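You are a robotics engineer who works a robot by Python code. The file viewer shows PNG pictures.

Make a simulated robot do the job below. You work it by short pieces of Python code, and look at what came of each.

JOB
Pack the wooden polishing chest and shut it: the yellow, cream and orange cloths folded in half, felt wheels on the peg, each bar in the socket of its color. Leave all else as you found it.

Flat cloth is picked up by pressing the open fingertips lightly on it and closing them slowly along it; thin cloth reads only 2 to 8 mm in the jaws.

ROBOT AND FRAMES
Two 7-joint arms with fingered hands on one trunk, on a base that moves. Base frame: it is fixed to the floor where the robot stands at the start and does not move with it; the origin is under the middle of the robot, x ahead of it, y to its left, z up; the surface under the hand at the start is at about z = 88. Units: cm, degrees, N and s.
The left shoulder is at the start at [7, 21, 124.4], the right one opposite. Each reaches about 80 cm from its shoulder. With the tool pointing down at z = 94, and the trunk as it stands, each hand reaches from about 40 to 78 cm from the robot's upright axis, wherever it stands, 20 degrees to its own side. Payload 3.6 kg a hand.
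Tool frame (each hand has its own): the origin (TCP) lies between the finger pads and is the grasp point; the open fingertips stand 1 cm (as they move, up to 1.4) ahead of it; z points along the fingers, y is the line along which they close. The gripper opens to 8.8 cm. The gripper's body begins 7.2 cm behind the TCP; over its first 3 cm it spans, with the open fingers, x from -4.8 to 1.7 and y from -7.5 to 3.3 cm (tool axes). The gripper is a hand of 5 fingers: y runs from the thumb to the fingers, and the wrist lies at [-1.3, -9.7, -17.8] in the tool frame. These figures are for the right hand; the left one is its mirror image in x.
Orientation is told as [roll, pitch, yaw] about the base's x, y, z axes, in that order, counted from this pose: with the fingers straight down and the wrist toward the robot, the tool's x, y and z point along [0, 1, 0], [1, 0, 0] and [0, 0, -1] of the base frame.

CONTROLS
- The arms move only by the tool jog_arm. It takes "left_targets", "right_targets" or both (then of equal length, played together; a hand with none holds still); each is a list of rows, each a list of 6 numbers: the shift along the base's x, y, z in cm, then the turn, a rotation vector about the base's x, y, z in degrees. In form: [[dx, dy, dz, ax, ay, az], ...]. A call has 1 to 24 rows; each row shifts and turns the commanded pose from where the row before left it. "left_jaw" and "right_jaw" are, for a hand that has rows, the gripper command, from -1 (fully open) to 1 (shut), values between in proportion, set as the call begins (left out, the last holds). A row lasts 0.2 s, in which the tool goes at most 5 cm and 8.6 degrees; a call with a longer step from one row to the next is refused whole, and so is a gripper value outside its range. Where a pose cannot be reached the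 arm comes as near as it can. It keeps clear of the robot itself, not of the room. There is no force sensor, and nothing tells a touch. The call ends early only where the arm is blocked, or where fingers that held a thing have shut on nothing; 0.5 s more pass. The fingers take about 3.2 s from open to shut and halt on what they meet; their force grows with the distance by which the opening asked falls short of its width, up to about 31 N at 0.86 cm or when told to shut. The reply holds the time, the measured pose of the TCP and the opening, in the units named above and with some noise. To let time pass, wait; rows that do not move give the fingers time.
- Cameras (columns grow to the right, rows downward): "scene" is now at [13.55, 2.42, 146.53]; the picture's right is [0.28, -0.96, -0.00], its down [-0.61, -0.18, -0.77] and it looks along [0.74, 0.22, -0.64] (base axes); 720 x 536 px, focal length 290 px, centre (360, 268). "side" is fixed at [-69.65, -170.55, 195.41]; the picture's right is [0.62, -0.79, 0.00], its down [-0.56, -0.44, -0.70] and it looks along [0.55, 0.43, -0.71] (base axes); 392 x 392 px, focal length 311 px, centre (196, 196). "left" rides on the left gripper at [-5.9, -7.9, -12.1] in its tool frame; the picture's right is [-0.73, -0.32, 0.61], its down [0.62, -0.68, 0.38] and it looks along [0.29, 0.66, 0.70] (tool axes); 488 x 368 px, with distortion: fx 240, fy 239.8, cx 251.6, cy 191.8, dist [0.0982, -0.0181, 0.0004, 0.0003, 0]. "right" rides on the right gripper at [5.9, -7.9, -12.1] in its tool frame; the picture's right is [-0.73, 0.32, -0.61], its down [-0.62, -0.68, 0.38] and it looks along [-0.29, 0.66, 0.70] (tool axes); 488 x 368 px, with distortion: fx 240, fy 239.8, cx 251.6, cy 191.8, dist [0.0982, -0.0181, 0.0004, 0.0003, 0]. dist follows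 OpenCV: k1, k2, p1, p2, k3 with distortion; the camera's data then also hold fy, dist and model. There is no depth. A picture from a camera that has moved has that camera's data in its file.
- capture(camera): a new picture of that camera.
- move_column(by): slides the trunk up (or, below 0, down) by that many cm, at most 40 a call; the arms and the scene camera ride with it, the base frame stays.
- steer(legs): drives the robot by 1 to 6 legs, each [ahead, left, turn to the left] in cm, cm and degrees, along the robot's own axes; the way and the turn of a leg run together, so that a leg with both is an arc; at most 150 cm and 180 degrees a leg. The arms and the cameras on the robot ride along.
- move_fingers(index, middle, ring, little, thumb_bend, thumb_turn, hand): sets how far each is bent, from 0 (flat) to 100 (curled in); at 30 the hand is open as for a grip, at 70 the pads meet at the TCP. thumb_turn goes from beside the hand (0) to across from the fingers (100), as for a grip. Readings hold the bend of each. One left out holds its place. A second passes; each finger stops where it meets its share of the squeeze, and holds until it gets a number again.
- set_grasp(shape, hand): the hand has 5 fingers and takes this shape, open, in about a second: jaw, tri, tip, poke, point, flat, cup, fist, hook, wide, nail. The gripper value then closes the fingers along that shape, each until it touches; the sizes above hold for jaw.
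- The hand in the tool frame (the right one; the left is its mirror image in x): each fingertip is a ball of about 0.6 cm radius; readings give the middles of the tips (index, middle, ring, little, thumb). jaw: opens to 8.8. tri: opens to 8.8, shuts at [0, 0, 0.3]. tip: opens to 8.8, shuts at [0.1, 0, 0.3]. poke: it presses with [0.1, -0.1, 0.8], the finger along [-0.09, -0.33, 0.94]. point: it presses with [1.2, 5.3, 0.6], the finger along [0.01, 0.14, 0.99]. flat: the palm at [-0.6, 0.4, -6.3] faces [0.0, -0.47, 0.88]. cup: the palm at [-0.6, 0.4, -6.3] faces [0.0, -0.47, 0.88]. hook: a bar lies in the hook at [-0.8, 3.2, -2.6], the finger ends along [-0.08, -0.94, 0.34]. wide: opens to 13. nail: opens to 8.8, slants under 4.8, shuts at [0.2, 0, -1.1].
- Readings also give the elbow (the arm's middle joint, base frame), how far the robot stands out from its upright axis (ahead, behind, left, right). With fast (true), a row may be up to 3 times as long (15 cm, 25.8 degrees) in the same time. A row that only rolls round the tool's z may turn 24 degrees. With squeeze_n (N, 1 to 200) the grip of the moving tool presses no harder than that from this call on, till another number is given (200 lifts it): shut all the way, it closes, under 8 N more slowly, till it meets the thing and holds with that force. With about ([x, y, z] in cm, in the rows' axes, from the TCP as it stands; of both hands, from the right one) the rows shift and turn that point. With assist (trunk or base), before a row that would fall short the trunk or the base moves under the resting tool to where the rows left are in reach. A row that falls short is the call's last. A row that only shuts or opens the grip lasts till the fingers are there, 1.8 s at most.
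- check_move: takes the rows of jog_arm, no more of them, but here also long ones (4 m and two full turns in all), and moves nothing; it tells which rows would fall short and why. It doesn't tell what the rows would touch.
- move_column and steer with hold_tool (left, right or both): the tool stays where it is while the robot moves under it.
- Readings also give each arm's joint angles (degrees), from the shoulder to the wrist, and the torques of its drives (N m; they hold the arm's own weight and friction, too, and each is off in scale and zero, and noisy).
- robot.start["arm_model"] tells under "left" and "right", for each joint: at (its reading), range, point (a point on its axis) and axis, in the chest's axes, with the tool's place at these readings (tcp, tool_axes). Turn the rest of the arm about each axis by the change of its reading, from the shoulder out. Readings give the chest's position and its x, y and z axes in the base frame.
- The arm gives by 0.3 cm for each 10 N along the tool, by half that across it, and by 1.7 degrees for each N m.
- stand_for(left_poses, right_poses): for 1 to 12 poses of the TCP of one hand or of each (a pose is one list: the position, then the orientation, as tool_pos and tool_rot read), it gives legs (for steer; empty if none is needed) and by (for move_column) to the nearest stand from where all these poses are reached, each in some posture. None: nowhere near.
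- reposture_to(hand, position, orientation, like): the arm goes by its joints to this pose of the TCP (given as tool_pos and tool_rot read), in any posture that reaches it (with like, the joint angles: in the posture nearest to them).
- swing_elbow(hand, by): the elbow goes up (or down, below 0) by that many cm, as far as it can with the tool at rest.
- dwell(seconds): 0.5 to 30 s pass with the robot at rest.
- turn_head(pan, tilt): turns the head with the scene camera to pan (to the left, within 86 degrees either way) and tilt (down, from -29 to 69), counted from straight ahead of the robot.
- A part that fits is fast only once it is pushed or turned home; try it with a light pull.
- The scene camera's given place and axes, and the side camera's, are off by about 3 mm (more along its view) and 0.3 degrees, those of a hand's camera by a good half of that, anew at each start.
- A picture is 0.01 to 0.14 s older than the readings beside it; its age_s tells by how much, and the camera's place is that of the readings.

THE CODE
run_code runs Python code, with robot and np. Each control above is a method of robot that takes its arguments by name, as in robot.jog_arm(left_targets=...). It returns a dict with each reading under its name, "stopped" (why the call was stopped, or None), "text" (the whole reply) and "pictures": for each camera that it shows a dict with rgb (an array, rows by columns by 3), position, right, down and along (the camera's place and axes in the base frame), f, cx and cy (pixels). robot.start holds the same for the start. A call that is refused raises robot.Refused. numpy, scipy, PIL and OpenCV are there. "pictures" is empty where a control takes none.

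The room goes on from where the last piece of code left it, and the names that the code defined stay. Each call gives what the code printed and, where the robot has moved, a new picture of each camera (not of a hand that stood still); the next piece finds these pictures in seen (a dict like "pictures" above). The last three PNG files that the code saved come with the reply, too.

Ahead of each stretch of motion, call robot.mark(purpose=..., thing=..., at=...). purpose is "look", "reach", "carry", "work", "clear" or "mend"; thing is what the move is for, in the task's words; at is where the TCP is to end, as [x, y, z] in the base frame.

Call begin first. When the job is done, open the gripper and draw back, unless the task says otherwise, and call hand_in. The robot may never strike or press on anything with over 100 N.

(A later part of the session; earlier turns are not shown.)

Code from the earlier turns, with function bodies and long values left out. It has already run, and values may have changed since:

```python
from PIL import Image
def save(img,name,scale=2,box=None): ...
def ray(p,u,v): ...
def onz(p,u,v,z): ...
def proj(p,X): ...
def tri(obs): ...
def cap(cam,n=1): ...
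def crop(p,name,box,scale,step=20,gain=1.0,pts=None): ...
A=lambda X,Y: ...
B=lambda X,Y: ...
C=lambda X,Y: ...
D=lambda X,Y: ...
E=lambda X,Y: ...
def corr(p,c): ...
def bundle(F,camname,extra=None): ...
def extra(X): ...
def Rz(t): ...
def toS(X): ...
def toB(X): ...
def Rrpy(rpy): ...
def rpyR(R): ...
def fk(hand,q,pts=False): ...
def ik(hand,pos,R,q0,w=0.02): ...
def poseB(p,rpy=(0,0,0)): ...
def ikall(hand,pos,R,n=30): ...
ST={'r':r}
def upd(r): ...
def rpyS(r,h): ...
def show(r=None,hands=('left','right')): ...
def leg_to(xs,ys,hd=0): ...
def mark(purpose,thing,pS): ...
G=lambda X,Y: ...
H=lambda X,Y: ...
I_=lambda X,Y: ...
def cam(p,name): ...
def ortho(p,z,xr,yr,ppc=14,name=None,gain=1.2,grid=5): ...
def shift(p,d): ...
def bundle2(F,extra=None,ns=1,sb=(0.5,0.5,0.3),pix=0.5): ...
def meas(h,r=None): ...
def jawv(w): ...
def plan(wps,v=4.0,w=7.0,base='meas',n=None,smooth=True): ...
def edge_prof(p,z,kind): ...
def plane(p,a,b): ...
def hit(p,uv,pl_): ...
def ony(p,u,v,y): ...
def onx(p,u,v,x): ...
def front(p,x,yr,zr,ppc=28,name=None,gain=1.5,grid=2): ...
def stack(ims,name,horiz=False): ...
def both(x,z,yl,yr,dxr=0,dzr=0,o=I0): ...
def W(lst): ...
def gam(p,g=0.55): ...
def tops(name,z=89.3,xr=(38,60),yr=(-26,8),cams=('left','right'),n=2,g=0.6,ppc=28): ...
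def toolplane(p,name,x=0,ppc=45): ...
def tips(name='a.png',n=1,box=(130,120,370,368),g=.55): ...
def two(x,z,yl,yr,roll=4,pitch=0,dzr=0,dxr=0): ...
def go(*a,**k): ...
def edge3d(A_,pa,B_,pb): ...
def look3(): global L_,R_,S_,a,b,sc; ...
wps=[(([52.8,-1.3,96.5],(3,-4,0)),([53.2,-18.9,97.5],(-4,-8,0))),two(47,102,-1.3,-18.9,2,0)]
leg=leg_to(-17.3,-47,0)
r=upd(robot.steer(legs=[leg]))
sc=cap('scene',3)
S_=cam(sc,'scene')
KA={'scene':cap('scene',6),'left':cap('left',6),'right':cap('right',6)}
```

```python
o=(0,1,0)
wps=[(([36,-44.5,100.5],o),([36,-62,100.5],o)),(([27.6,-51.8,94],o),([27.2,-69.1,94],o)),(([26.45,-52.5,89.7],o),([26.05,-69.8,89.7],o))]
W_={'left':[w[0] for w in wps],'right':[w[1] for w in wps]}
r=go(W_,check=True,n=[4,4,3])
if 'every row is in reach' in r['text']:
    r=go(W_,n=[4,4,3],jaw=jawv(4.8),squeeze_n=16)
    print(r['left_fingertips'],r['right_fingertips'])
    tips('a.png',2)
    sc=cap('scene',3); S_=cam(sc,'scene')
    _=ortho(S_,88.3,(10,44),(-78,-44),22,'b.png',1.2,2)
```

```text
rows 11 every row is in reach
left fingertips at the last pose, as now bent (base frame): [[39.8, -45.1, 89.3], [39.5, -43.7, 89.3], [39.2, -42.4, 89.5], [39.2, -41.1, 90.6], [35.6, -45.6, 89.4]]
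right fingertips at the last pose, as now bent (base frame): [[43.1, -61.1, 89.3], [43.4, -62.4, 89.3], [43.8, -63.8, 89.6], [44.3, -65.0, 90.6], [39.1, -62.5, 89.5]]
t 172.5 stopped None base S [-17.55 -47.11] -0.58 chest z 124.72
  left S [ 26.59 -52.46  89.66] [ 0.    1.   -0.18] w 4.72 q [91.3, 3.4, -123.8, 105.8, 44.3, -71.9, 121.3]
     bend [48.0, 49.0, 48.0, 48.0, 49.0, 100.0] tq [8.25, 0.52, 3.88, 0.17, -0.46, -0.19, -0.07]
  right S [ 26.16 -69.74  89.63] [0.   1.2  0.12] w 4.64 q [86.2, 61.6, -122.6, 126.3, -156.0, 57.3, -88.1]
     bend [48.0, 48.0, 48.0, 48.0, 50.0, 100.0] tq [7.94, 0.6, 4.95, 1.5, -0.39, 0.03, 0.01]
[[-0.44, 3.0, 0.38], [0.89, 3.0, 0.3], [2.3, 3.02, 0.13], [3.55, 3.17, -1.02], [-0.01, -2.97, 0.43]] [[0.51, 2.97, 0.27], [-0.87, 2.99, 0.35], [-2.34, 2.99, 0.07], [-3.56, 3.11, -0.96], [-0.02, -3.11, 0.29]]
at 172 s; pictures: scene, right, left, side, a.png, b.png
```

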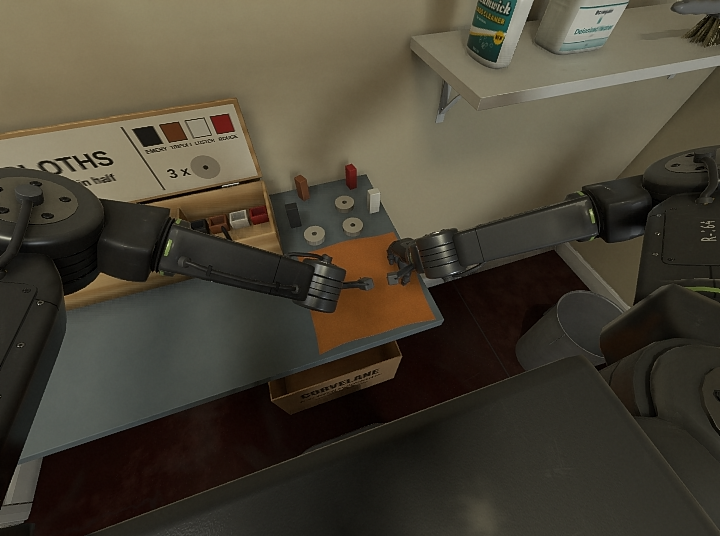

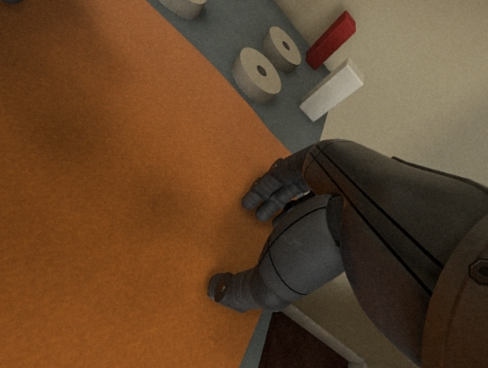

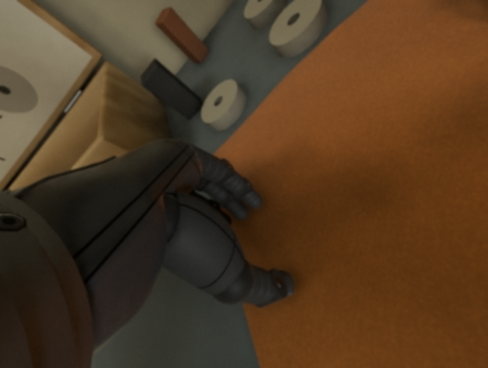

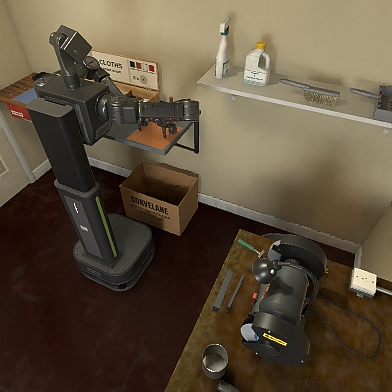

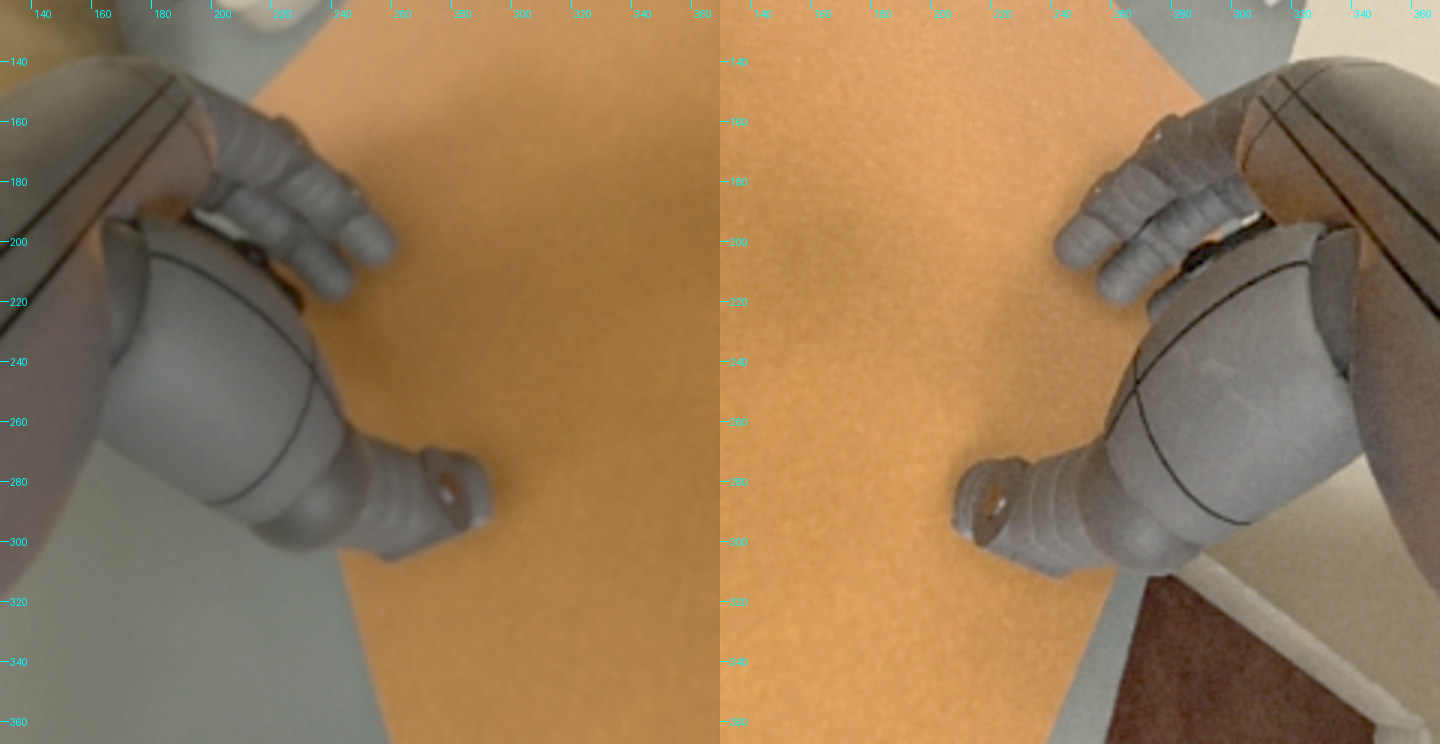

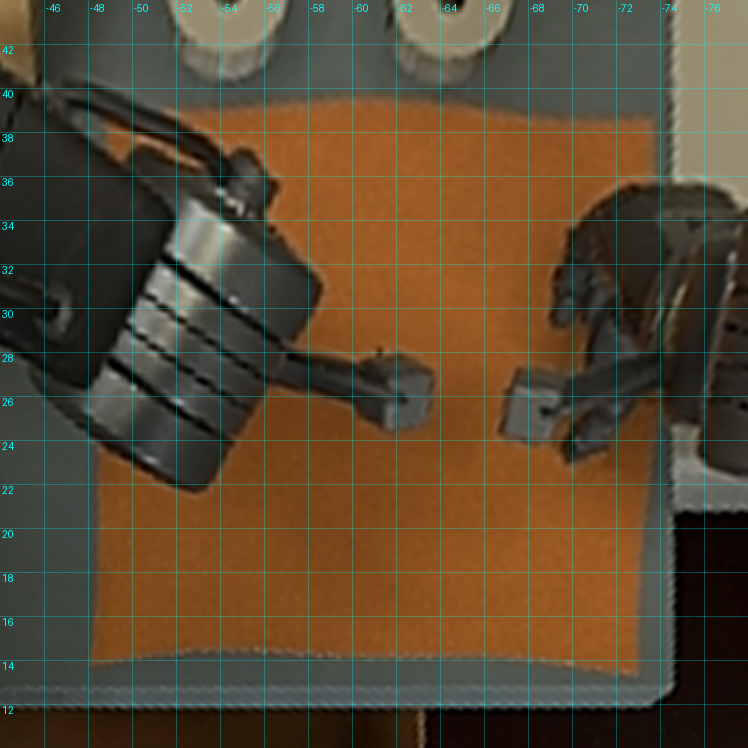

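```python
o=(0,1,0)
r=go({'left':[([26.45,-52.5,88.93],o)],'right':[([26.05,-69.8,88.93],o)]},n=[2],base='cmd')
mark('work','pinch orange cloth',(27.8,-52.5,88.93))
r=go({'left':[([27.65,-52.5,88.93],o)],'right':[([27.25,-69.8,88.93],o)]},n=[5],base='cmd',jaw=jawv(2.0),squeeze_n=16)
print(r['left_fingertips'],r['right_fingertips'])
tips('a.png',2)
sc=cap('scene',3); S_=cam(sc,'scene')
_=ortho(S_,88.3,(10,44),(-78,-44),22,'b.png',1.2,2)
```

```text
t 173.2 stopped None base S [-17.55 -47.11] -0.58 chest z 124.73
  left S [ 26.57 -52.43  89.1 ] [ 0.    0.8  -0.18] w 4.72 q [90.4, 3.2, -124.2, 105.1, 43.4, -71.9, 121.5]
     bend [48.0, 49.0, 48.0, 48.0, 49.0, 100.0] tq [7.35, -0.51, 3.29, 0.65, -0.24, 0.01, 0.01]
  right S [ 26.12 -69.69  89.09] [0.   0.9  0.12] w 4.68 q [85.1, 61.2, -122.5, 125.6, -157.3, 57.0, -87.4]
     bend [48.0, 48.0, 48.0, 48.0, 50.0, 100.0] tq [6.54, 0.52, 3.86, 1.3, -0.06, -0.14, 0.03]
t 174.8 stopped None base S [-17.56 -47.11] -0.58 chest z 124.71
  left S [ 27.79 -52.45  88.96] [-0.    0.9  -0.18] w 1.79 q [90.3, 3.5, -124.0, 102.9, 43.8, -70.3, 119.6]
     bend [70.0, 64.0, 66.0, 65.0, 65.0, 100.0] tq [7.23, -0.18, 2.82, 1.02, 0.03, -0.18, -0.01]
  right S [ 27.41 -69.71  89.  ] [0.   1.   0.22] w 1.76 q [85.4, 59.9, -122.0, 123.2, -155.7, 55.7, -88.4]
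     bend [69.0, 61.0, 64.0, 64.0, 80.0, 100.0] tq [6.15, 0.87, 2.84, 1.53, 0.22, 0.2, -0.01]
[[-0.51, 0.81, 0.13], [0.9, 1.37, 0.21], [2.29, 1.14, 0.09], [3.59, 1.3, -1.02], [-0.16, -0.44, -0.09]] [[0.42, 1.03, 0.28], [-0.94, 1.64, 0.38], [-2.26, 1.26, 0.11], [-3.6, 1.44, -1.04], [0.12, -0.37, -0.13]]
at 175 s; pictures: scene, right, left, side, a.png, b.png
```

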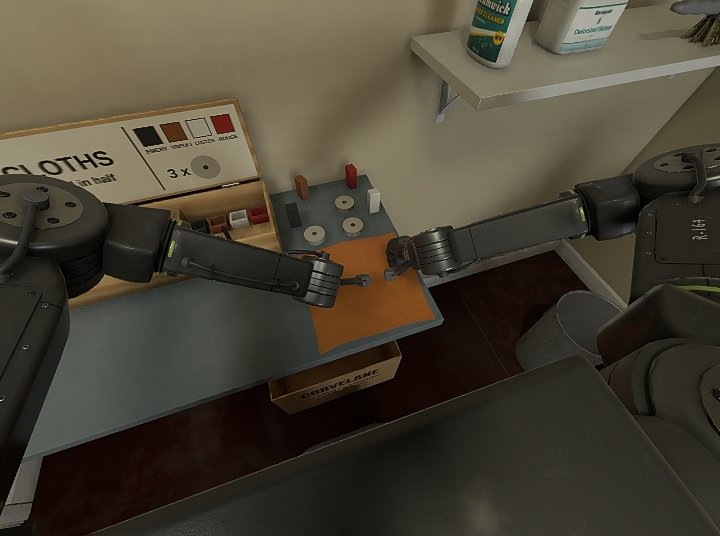

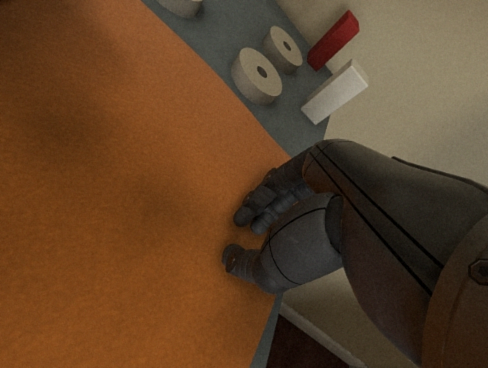

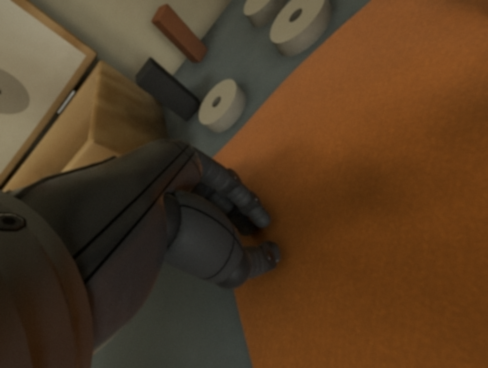

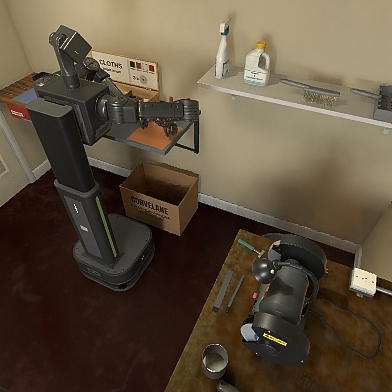

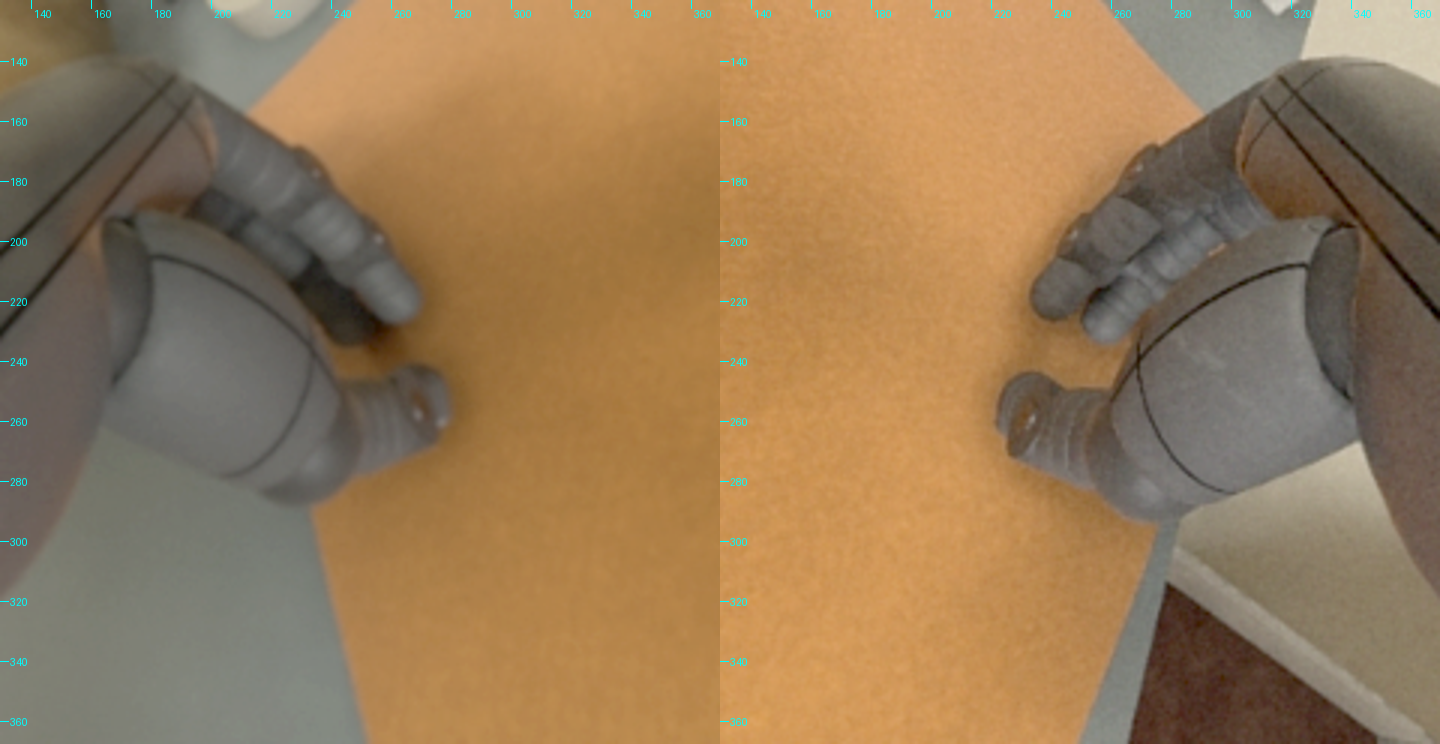

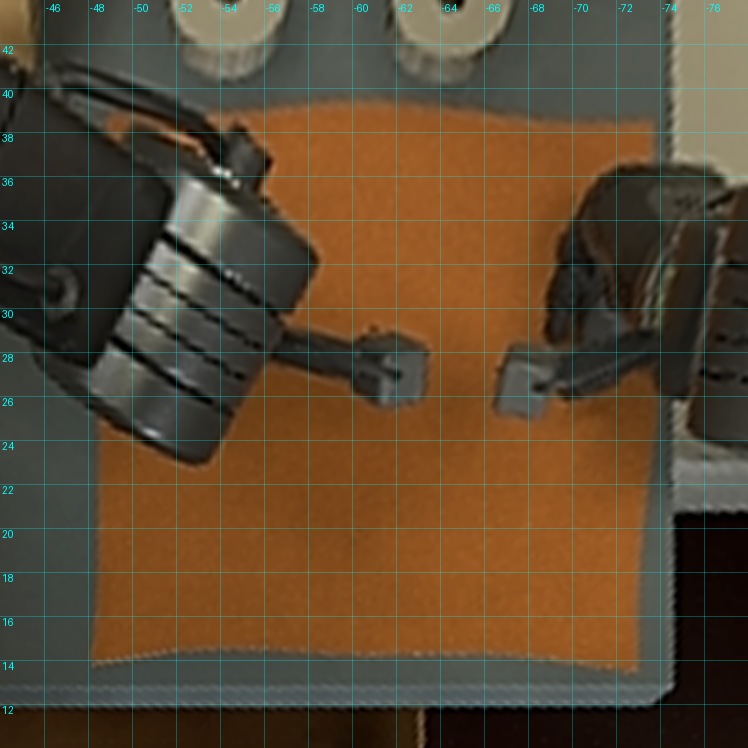

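```python
mark('mend','orange cloth',(26.45,-52.5,88.8))
o=(0,-0.4,0)
r=go({'left':[([27.5,-52.5,90.0],o),([26.5,-52.5,90.1],o),([26.45,-52.5,88.8],o)],'right':[([27.1,-69.8,90.0],o),([26.1,-69.8,90.1],o),([26.05,-69.8,88.8],o)]},n=[1,7,3],base='cmd',jaw=jawv(6.6),squeeze_n=16)
print(r['left_fingertips'],r['right_fingertips'])
tips('a.png',2)
sc=cap('scene',3); S_=cam(sc,'scene')
_=ortho(S_,88.3,(10,44),(-78,-44),22,'b.png',1.2,2)
```

```text
t 177.6 stopped None base S [-17.55 -47.11] -0.58 chest z 124.6
  left S [ 26.5  -52.44  89.01] [ 0.2  -0.4  -0.08] w 6.63 q [90.7, 2.5, -124.9, 105.3, 42.6, -72.6, 122.8]
     bend [40.0, 40.0, 40.0, 40.0, 40.0, 99.0] tq [7.2, 0.16, 2.45, 0.69, 0.15, 0.16, -0.13]
  right S [ 26.09 -69.74  89.  ] [ 0.1  -0.4  -0.28] w 6.71 q [85.2, 61.3, -123.4, 126.1, -159.8, 57.3, -85.3]
     bend [40.0, 41.0, 40.0, 40.0, 39.0, 99.0] tq [6.21, 0.65, 2.57, 0.85, 0.24, 0.03, -0.06]
[[-0.51, 3.89, 0.34], [0.92, 4.06, 0.28], [2.38, 3.95, -0.03], [3.62, 4.0, -1.2], [0.08, -3.99, 0.27]] [[0.49, 3.9, 0.34], [-0.92, 3.84, 0.28], [-2.36, 3.84, -0.03], [-3.63, 4.04, -1.24], [-0.02, -4.03, 0.3]]
at 178 s; pictures: scene, right, left, side, a.png, b.png
```

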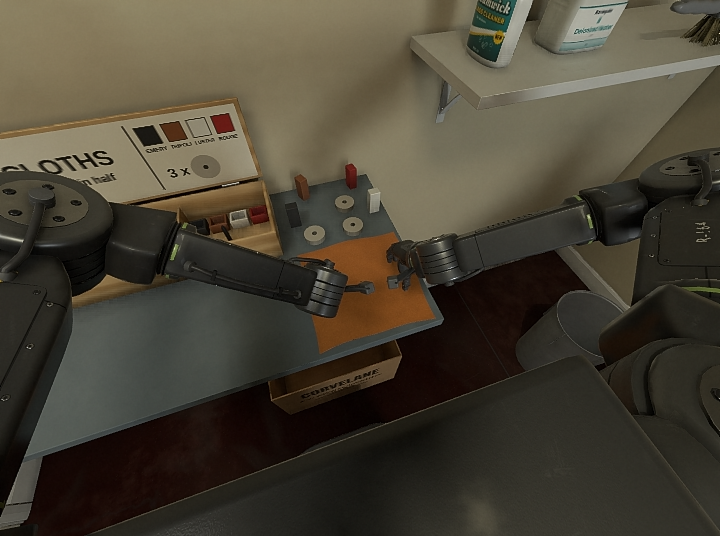

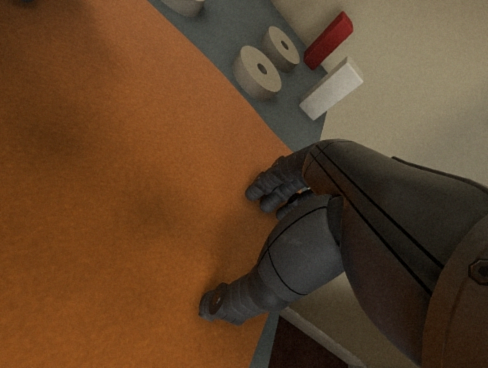

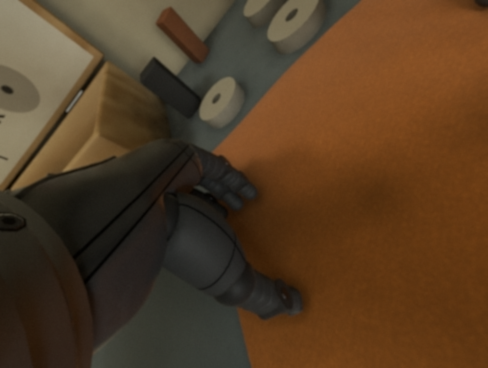

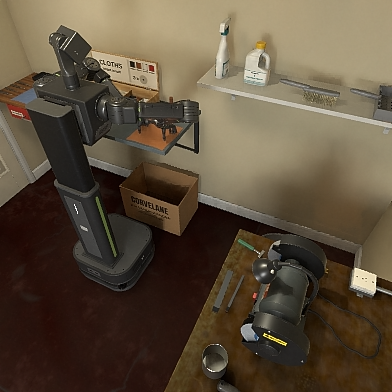

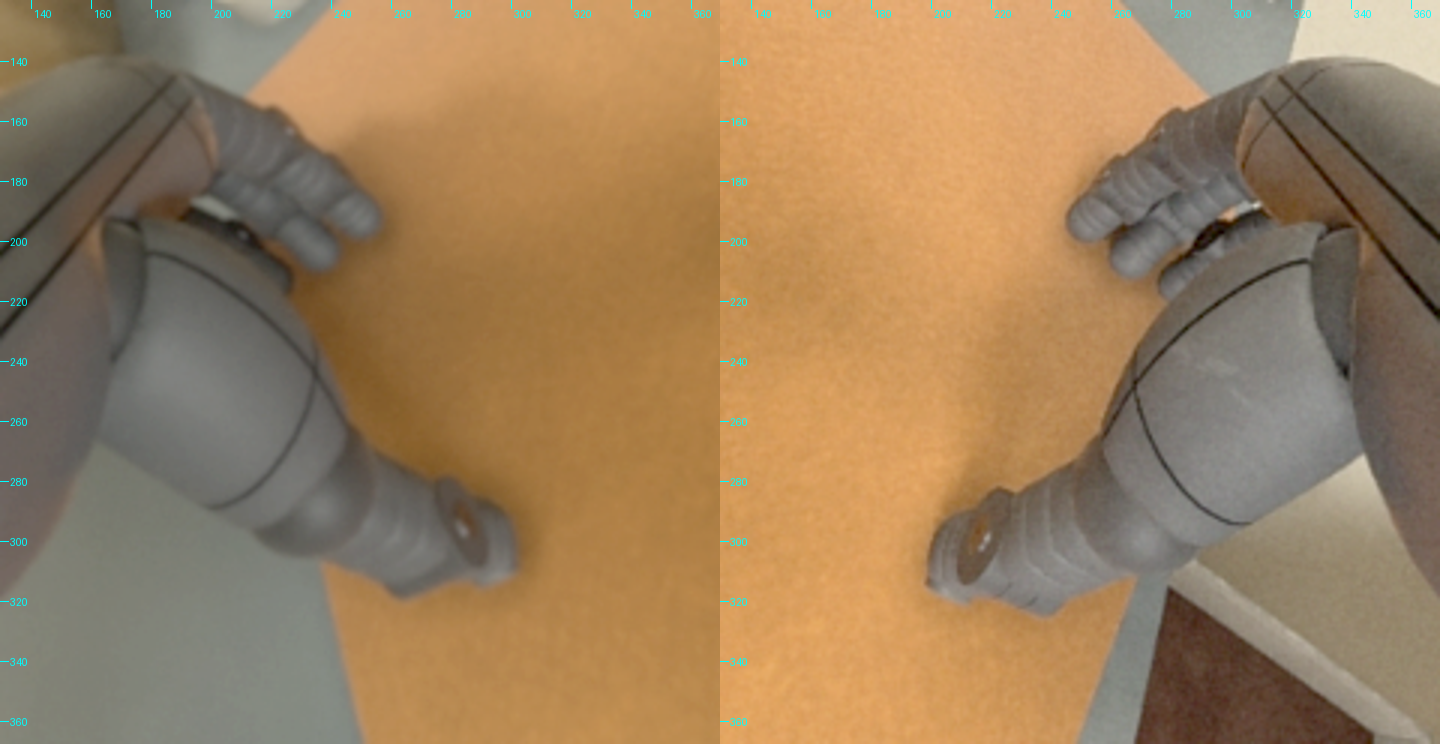

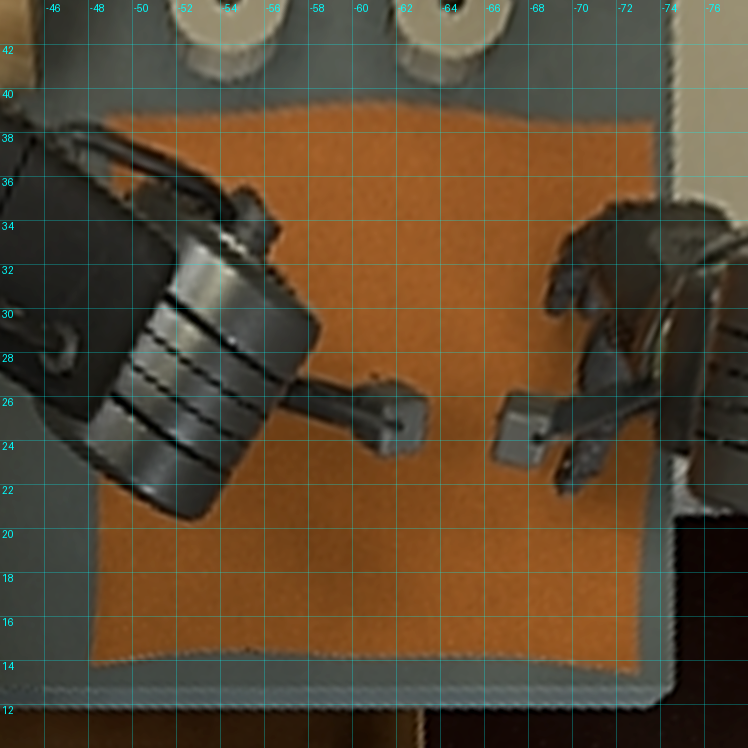

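```python
mark('work','pinch orange cloth',(26.6,-52.5,88.8))
r=go({'left':[([26.55,-52.5,88.8],o)],'right':[([26.15,-69.8,88.8],o)]},n=[4],base='cmd',jaw=jawv(4.4),squeeze_n=20)
print(r['left_fingertips'],r['right_fingertips'])
def lookO():
    global sc,S_
    tips('a.png',2,box=(100,100,400,368))
    sc=cap('scene',3); S_=cam(sc,'scene')
    _=ortho(S_,88.3,(10,44),(-78,-44),22,'b.png',1.2,2)
lookO()
```

```text
t 180.2 stopped None base S [-17.55 -47.1 ] -0.58 chest z 124.58
  left S [ 26.74 -52.39  89.06] [ 0.1  -0.8   0.02] w 2.11 q [90.8, 2.5, -124.9, 105.5, 42.2, -72.9, 123.2]
     bend [59.0, 60.0, 66.0, 65.0, 62.0, 100.0] tq [5.36, -1.23, 1.92, 2.66, 0.94, 0.41, -0.18]
  right S [ 26.34 -69.68  89.03] [ 0.1  -0.8  -0.08] w 2.5 q [85.1, 61.2, -123.3, 126.1, -160.2, 57.4, -85.1]
     bend [63.0, 52.0, 64.0, 63.0, 61.0, 100.0] tq [4.74, 1.83, 1.13, 2.02, 0.99, -0.01, -0.07]
[[-0.45, 1.83, 0.4], [0.87, 1.76, 0.3], [2.31, 1.12, -0.01], [3.65, 1.32, -1.02], [-0.1, -1.16, 0.08]] [[0.5, 1.43, 0.29], [-0.86, 2.63, 0.29], [-2.31, 1.27, -0.01], [-3.64, 1.56, -0.98], [-0.1, -1.42, 0.11]]
at 180 s; pictures: scene, right, left, side, a.png, b.png
```

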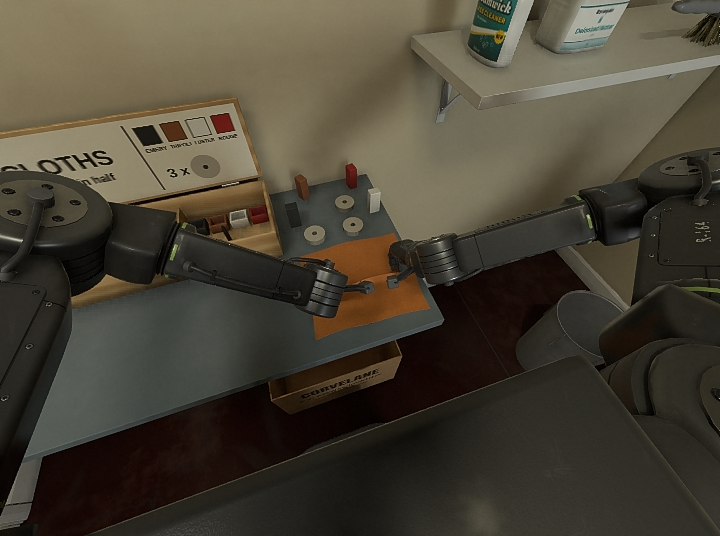

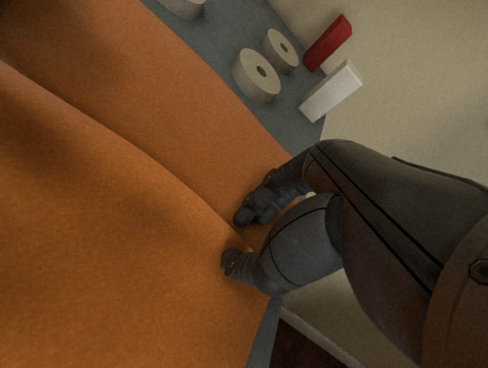

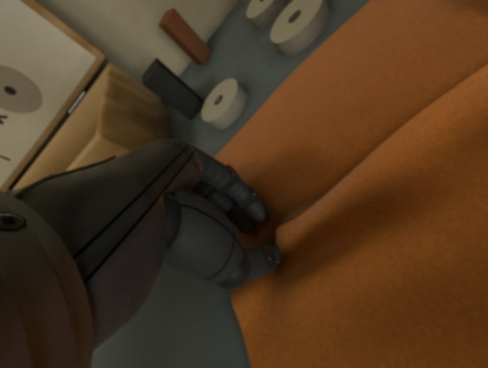

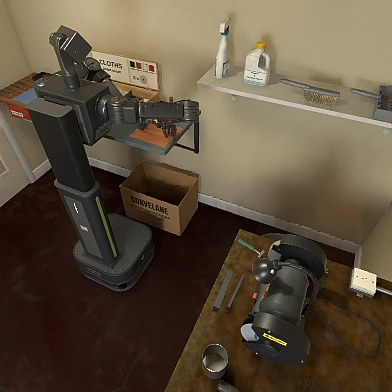

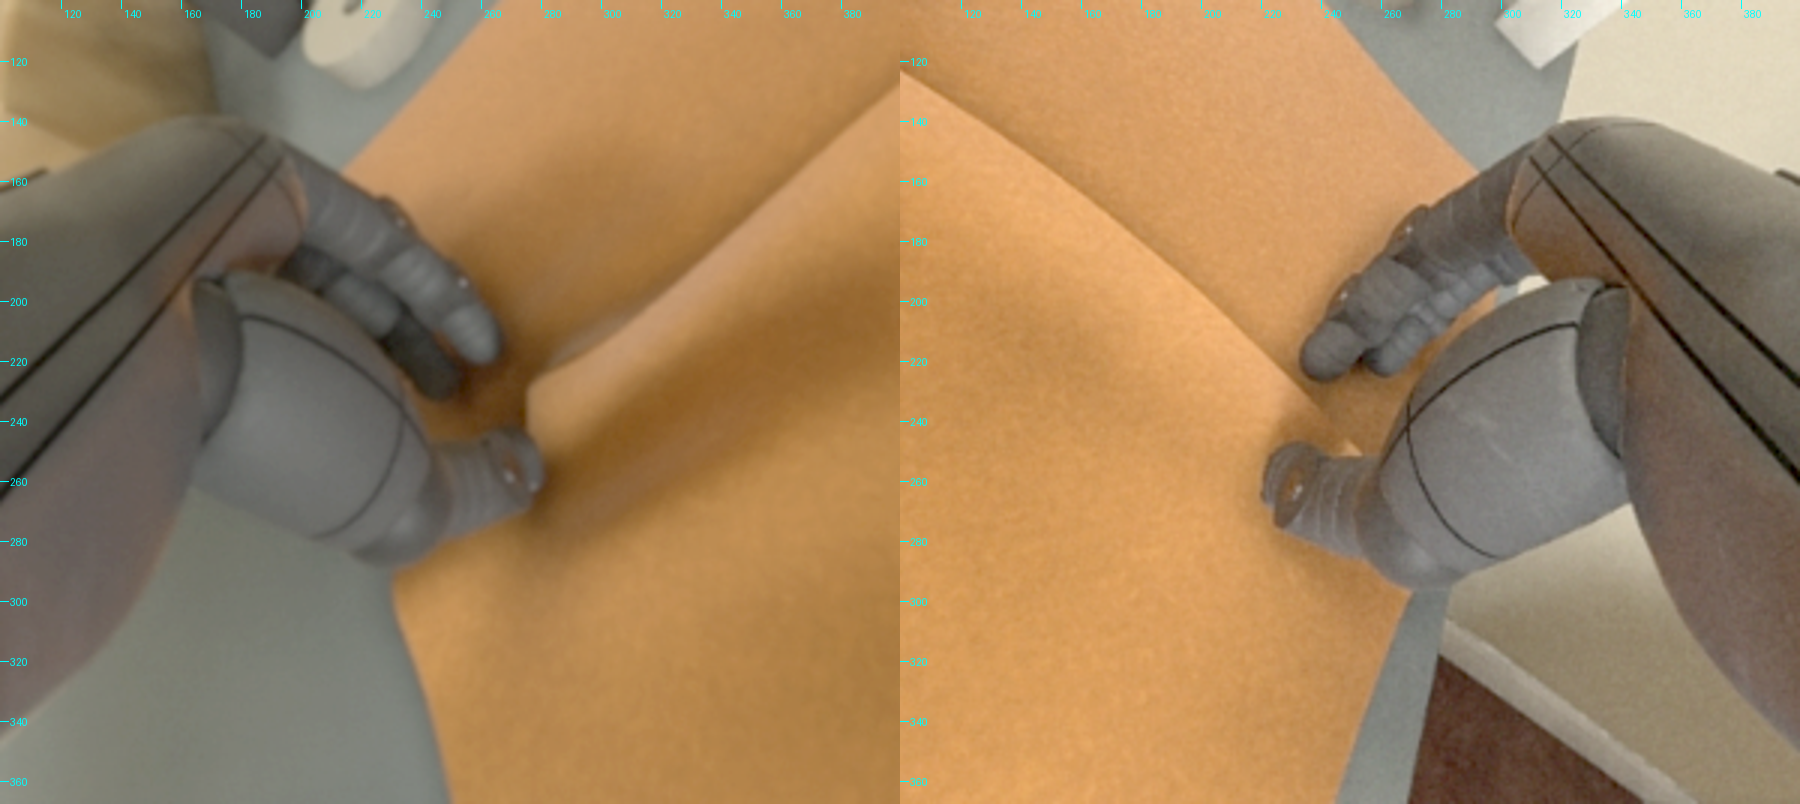

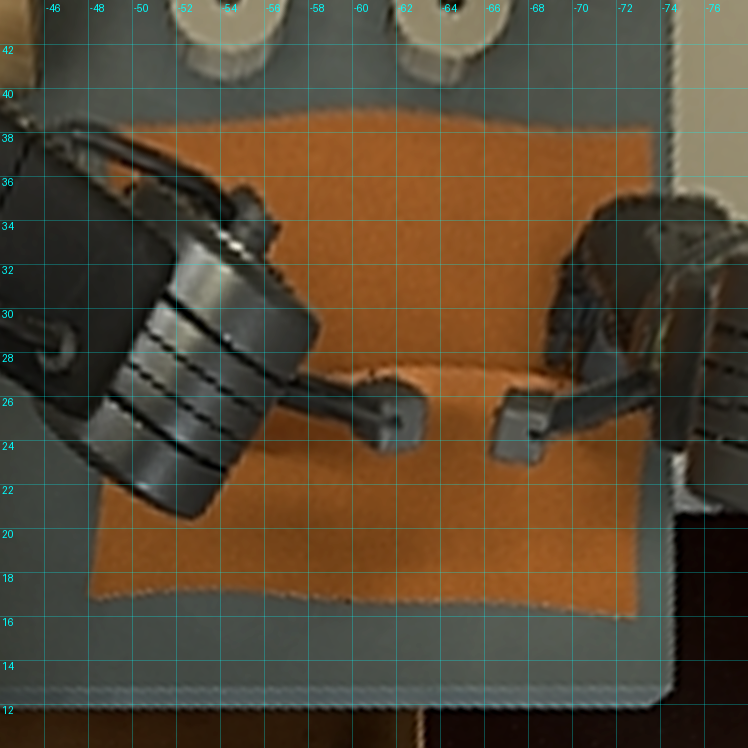

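```python
a=cap('left',4);b=cap('right',4);L_=cam(a,'left');R_=cam(b,'right')
crop(gam(a,.6),'a.png',(200,170,360,320),7,10,1.3)
crop(gam(b,.6),'b.png',(160,170,320,320),7,10,1.3)
i1=ortho(gam(L_,.6),89.3,(18,34),(-72,-48),40,'c.png',1.3,1);A_=Image.open('c.png').copy()
i1=ortho(gam(R_,.6),89.3,(18,34),(-72,-48),40,'c.png',1.3,1);B_=Image.open('c.png').copy()
stack([A_,B_],'c.png')
```

```text
at 180 s; pictures: a.png, b.png, c.png
```

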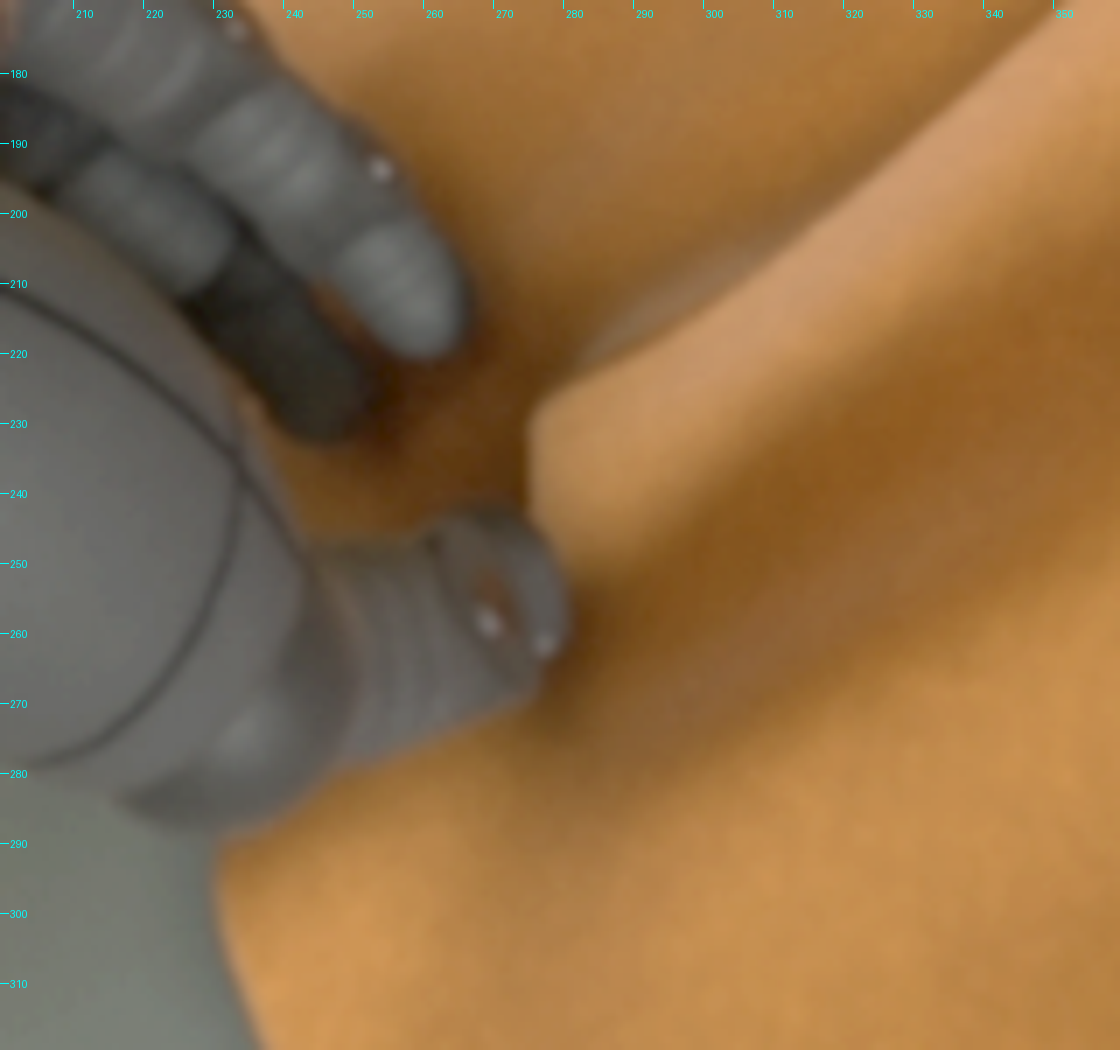

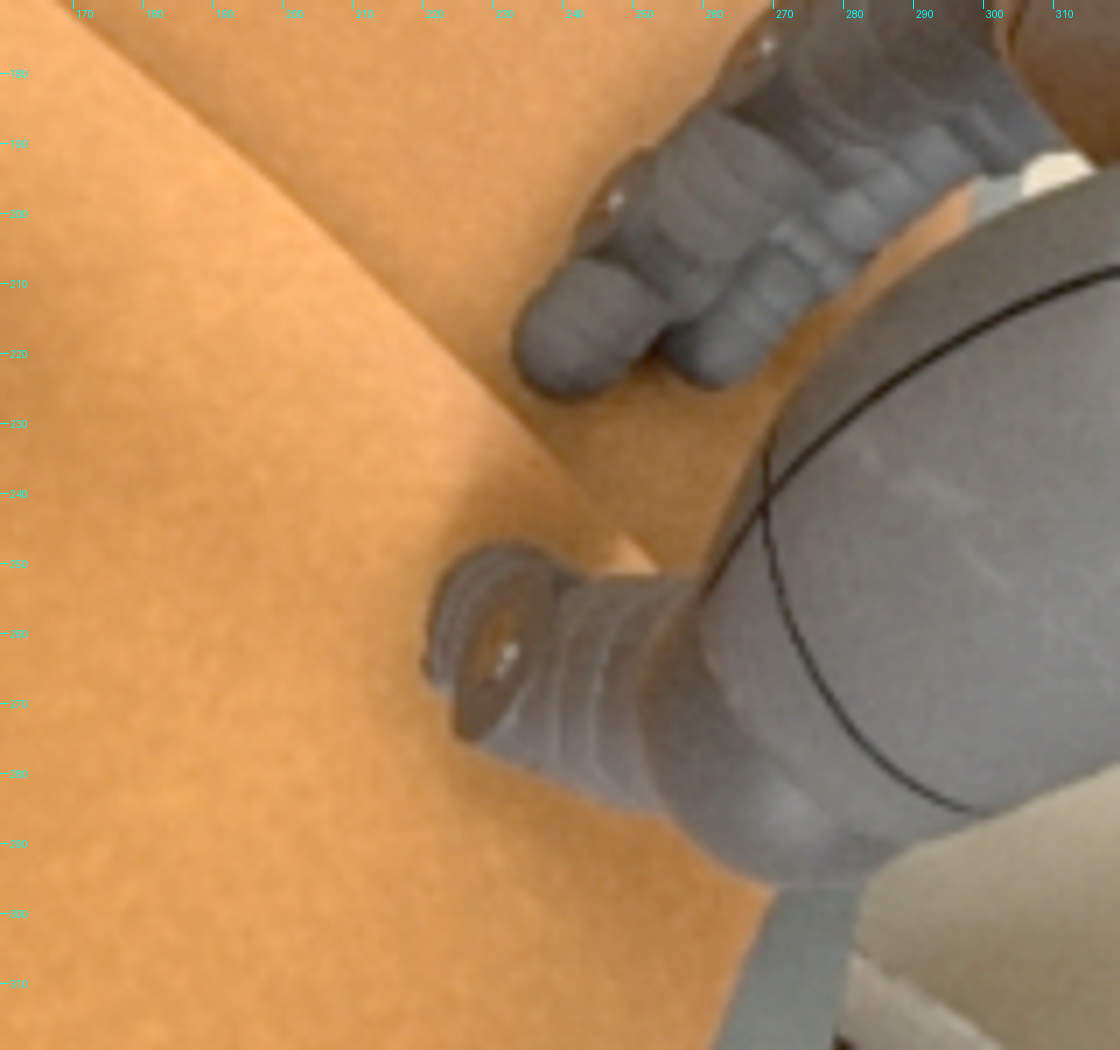

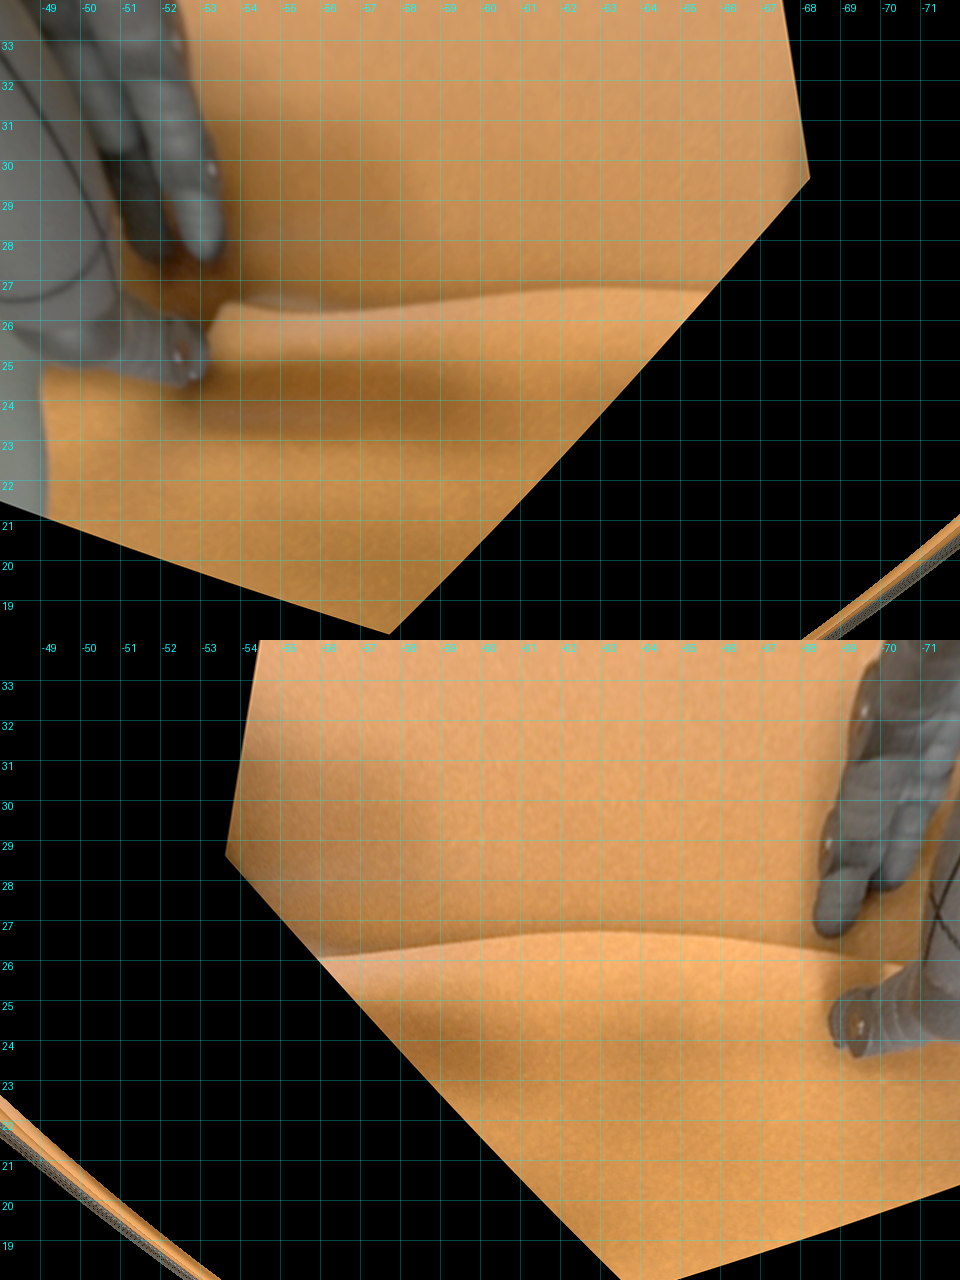

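```python
mark('mend','orange cloth',(25.8,-52.5,91))
r=go({'left':[([26.55,-52.5,90.3],o),([26.0,-52.5,91.3],o)],'right':[([26.15,-69.8,90.3],o),([25.6,-69.8,91.3],o)]},n=[2,2],base='cmd')
print(r['left_fingertips'],r['right_fingertips'])
def lookO2(z=89.3):
    global a,b,L_,R_
    lookO()
    a=cap('left',3);b=cap('right',3);L_=cam(a,'left');R_=cam(b,'right')
    i1=ortho(gam(L_,.6),z,(18,34),(-75,-47),36,'c.png',1.3,1);A_=Image.open('c.png').copy()
    i1=ortho(gam(R_,.6),z,(18,34),(-75,-47),36,'c.png',1.3,1);B_=Image.open('c.png').copy()
    stack([A_,B_],'c.png')
lookO2()
```

```text
t 181.6 stopped None base S [-17.56 -47.11] -0.58 chest z 124.57
  left S [ 26.03 -52.41  91.28] [ 0.2  -0.5  -0.08] w 4.37 q [93.1, 3.7, -122.6, 109.0, 44.5, -75.0, 122.4]
     bend [50.0, 50.0, 50.0, 50.0, 51.0, 100.0] tq [8.45, -0.1, 3.89, -0.01, -0.41, -0.31, -0.02]
  right S [ 25.61 -69.75  91.29] [ 0.2  -0.2  -0.28] w 4.21 q [88.3, 63.7, -122.7, 129.9, -156.2, 59.4, -87.9]
     bend [50.0, 50.0, 50.0, 50.0, 51.0, 100.0] tq [7.45, 0.16, 4.99, 1.77, -0.47, 0.1, 0.04]
[[-0.51, 2.81, 0.33], [0.87, 2.78, 0.35], [2.3, 2.76, 0.05], [3.54, 2.97, -0.98], [0.03, -2.87, 0.26]] [[0.43, 2.87, 0.34], [-0.86, 2.82, 0.34], [-2.25, 2.91, -0.03], [-3.54, 3.0, -0.94], [-0.02, -2.74, 0.3]]
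at 182 s; pictures: scene, right, left, side, a.png, b.png, c.png
```

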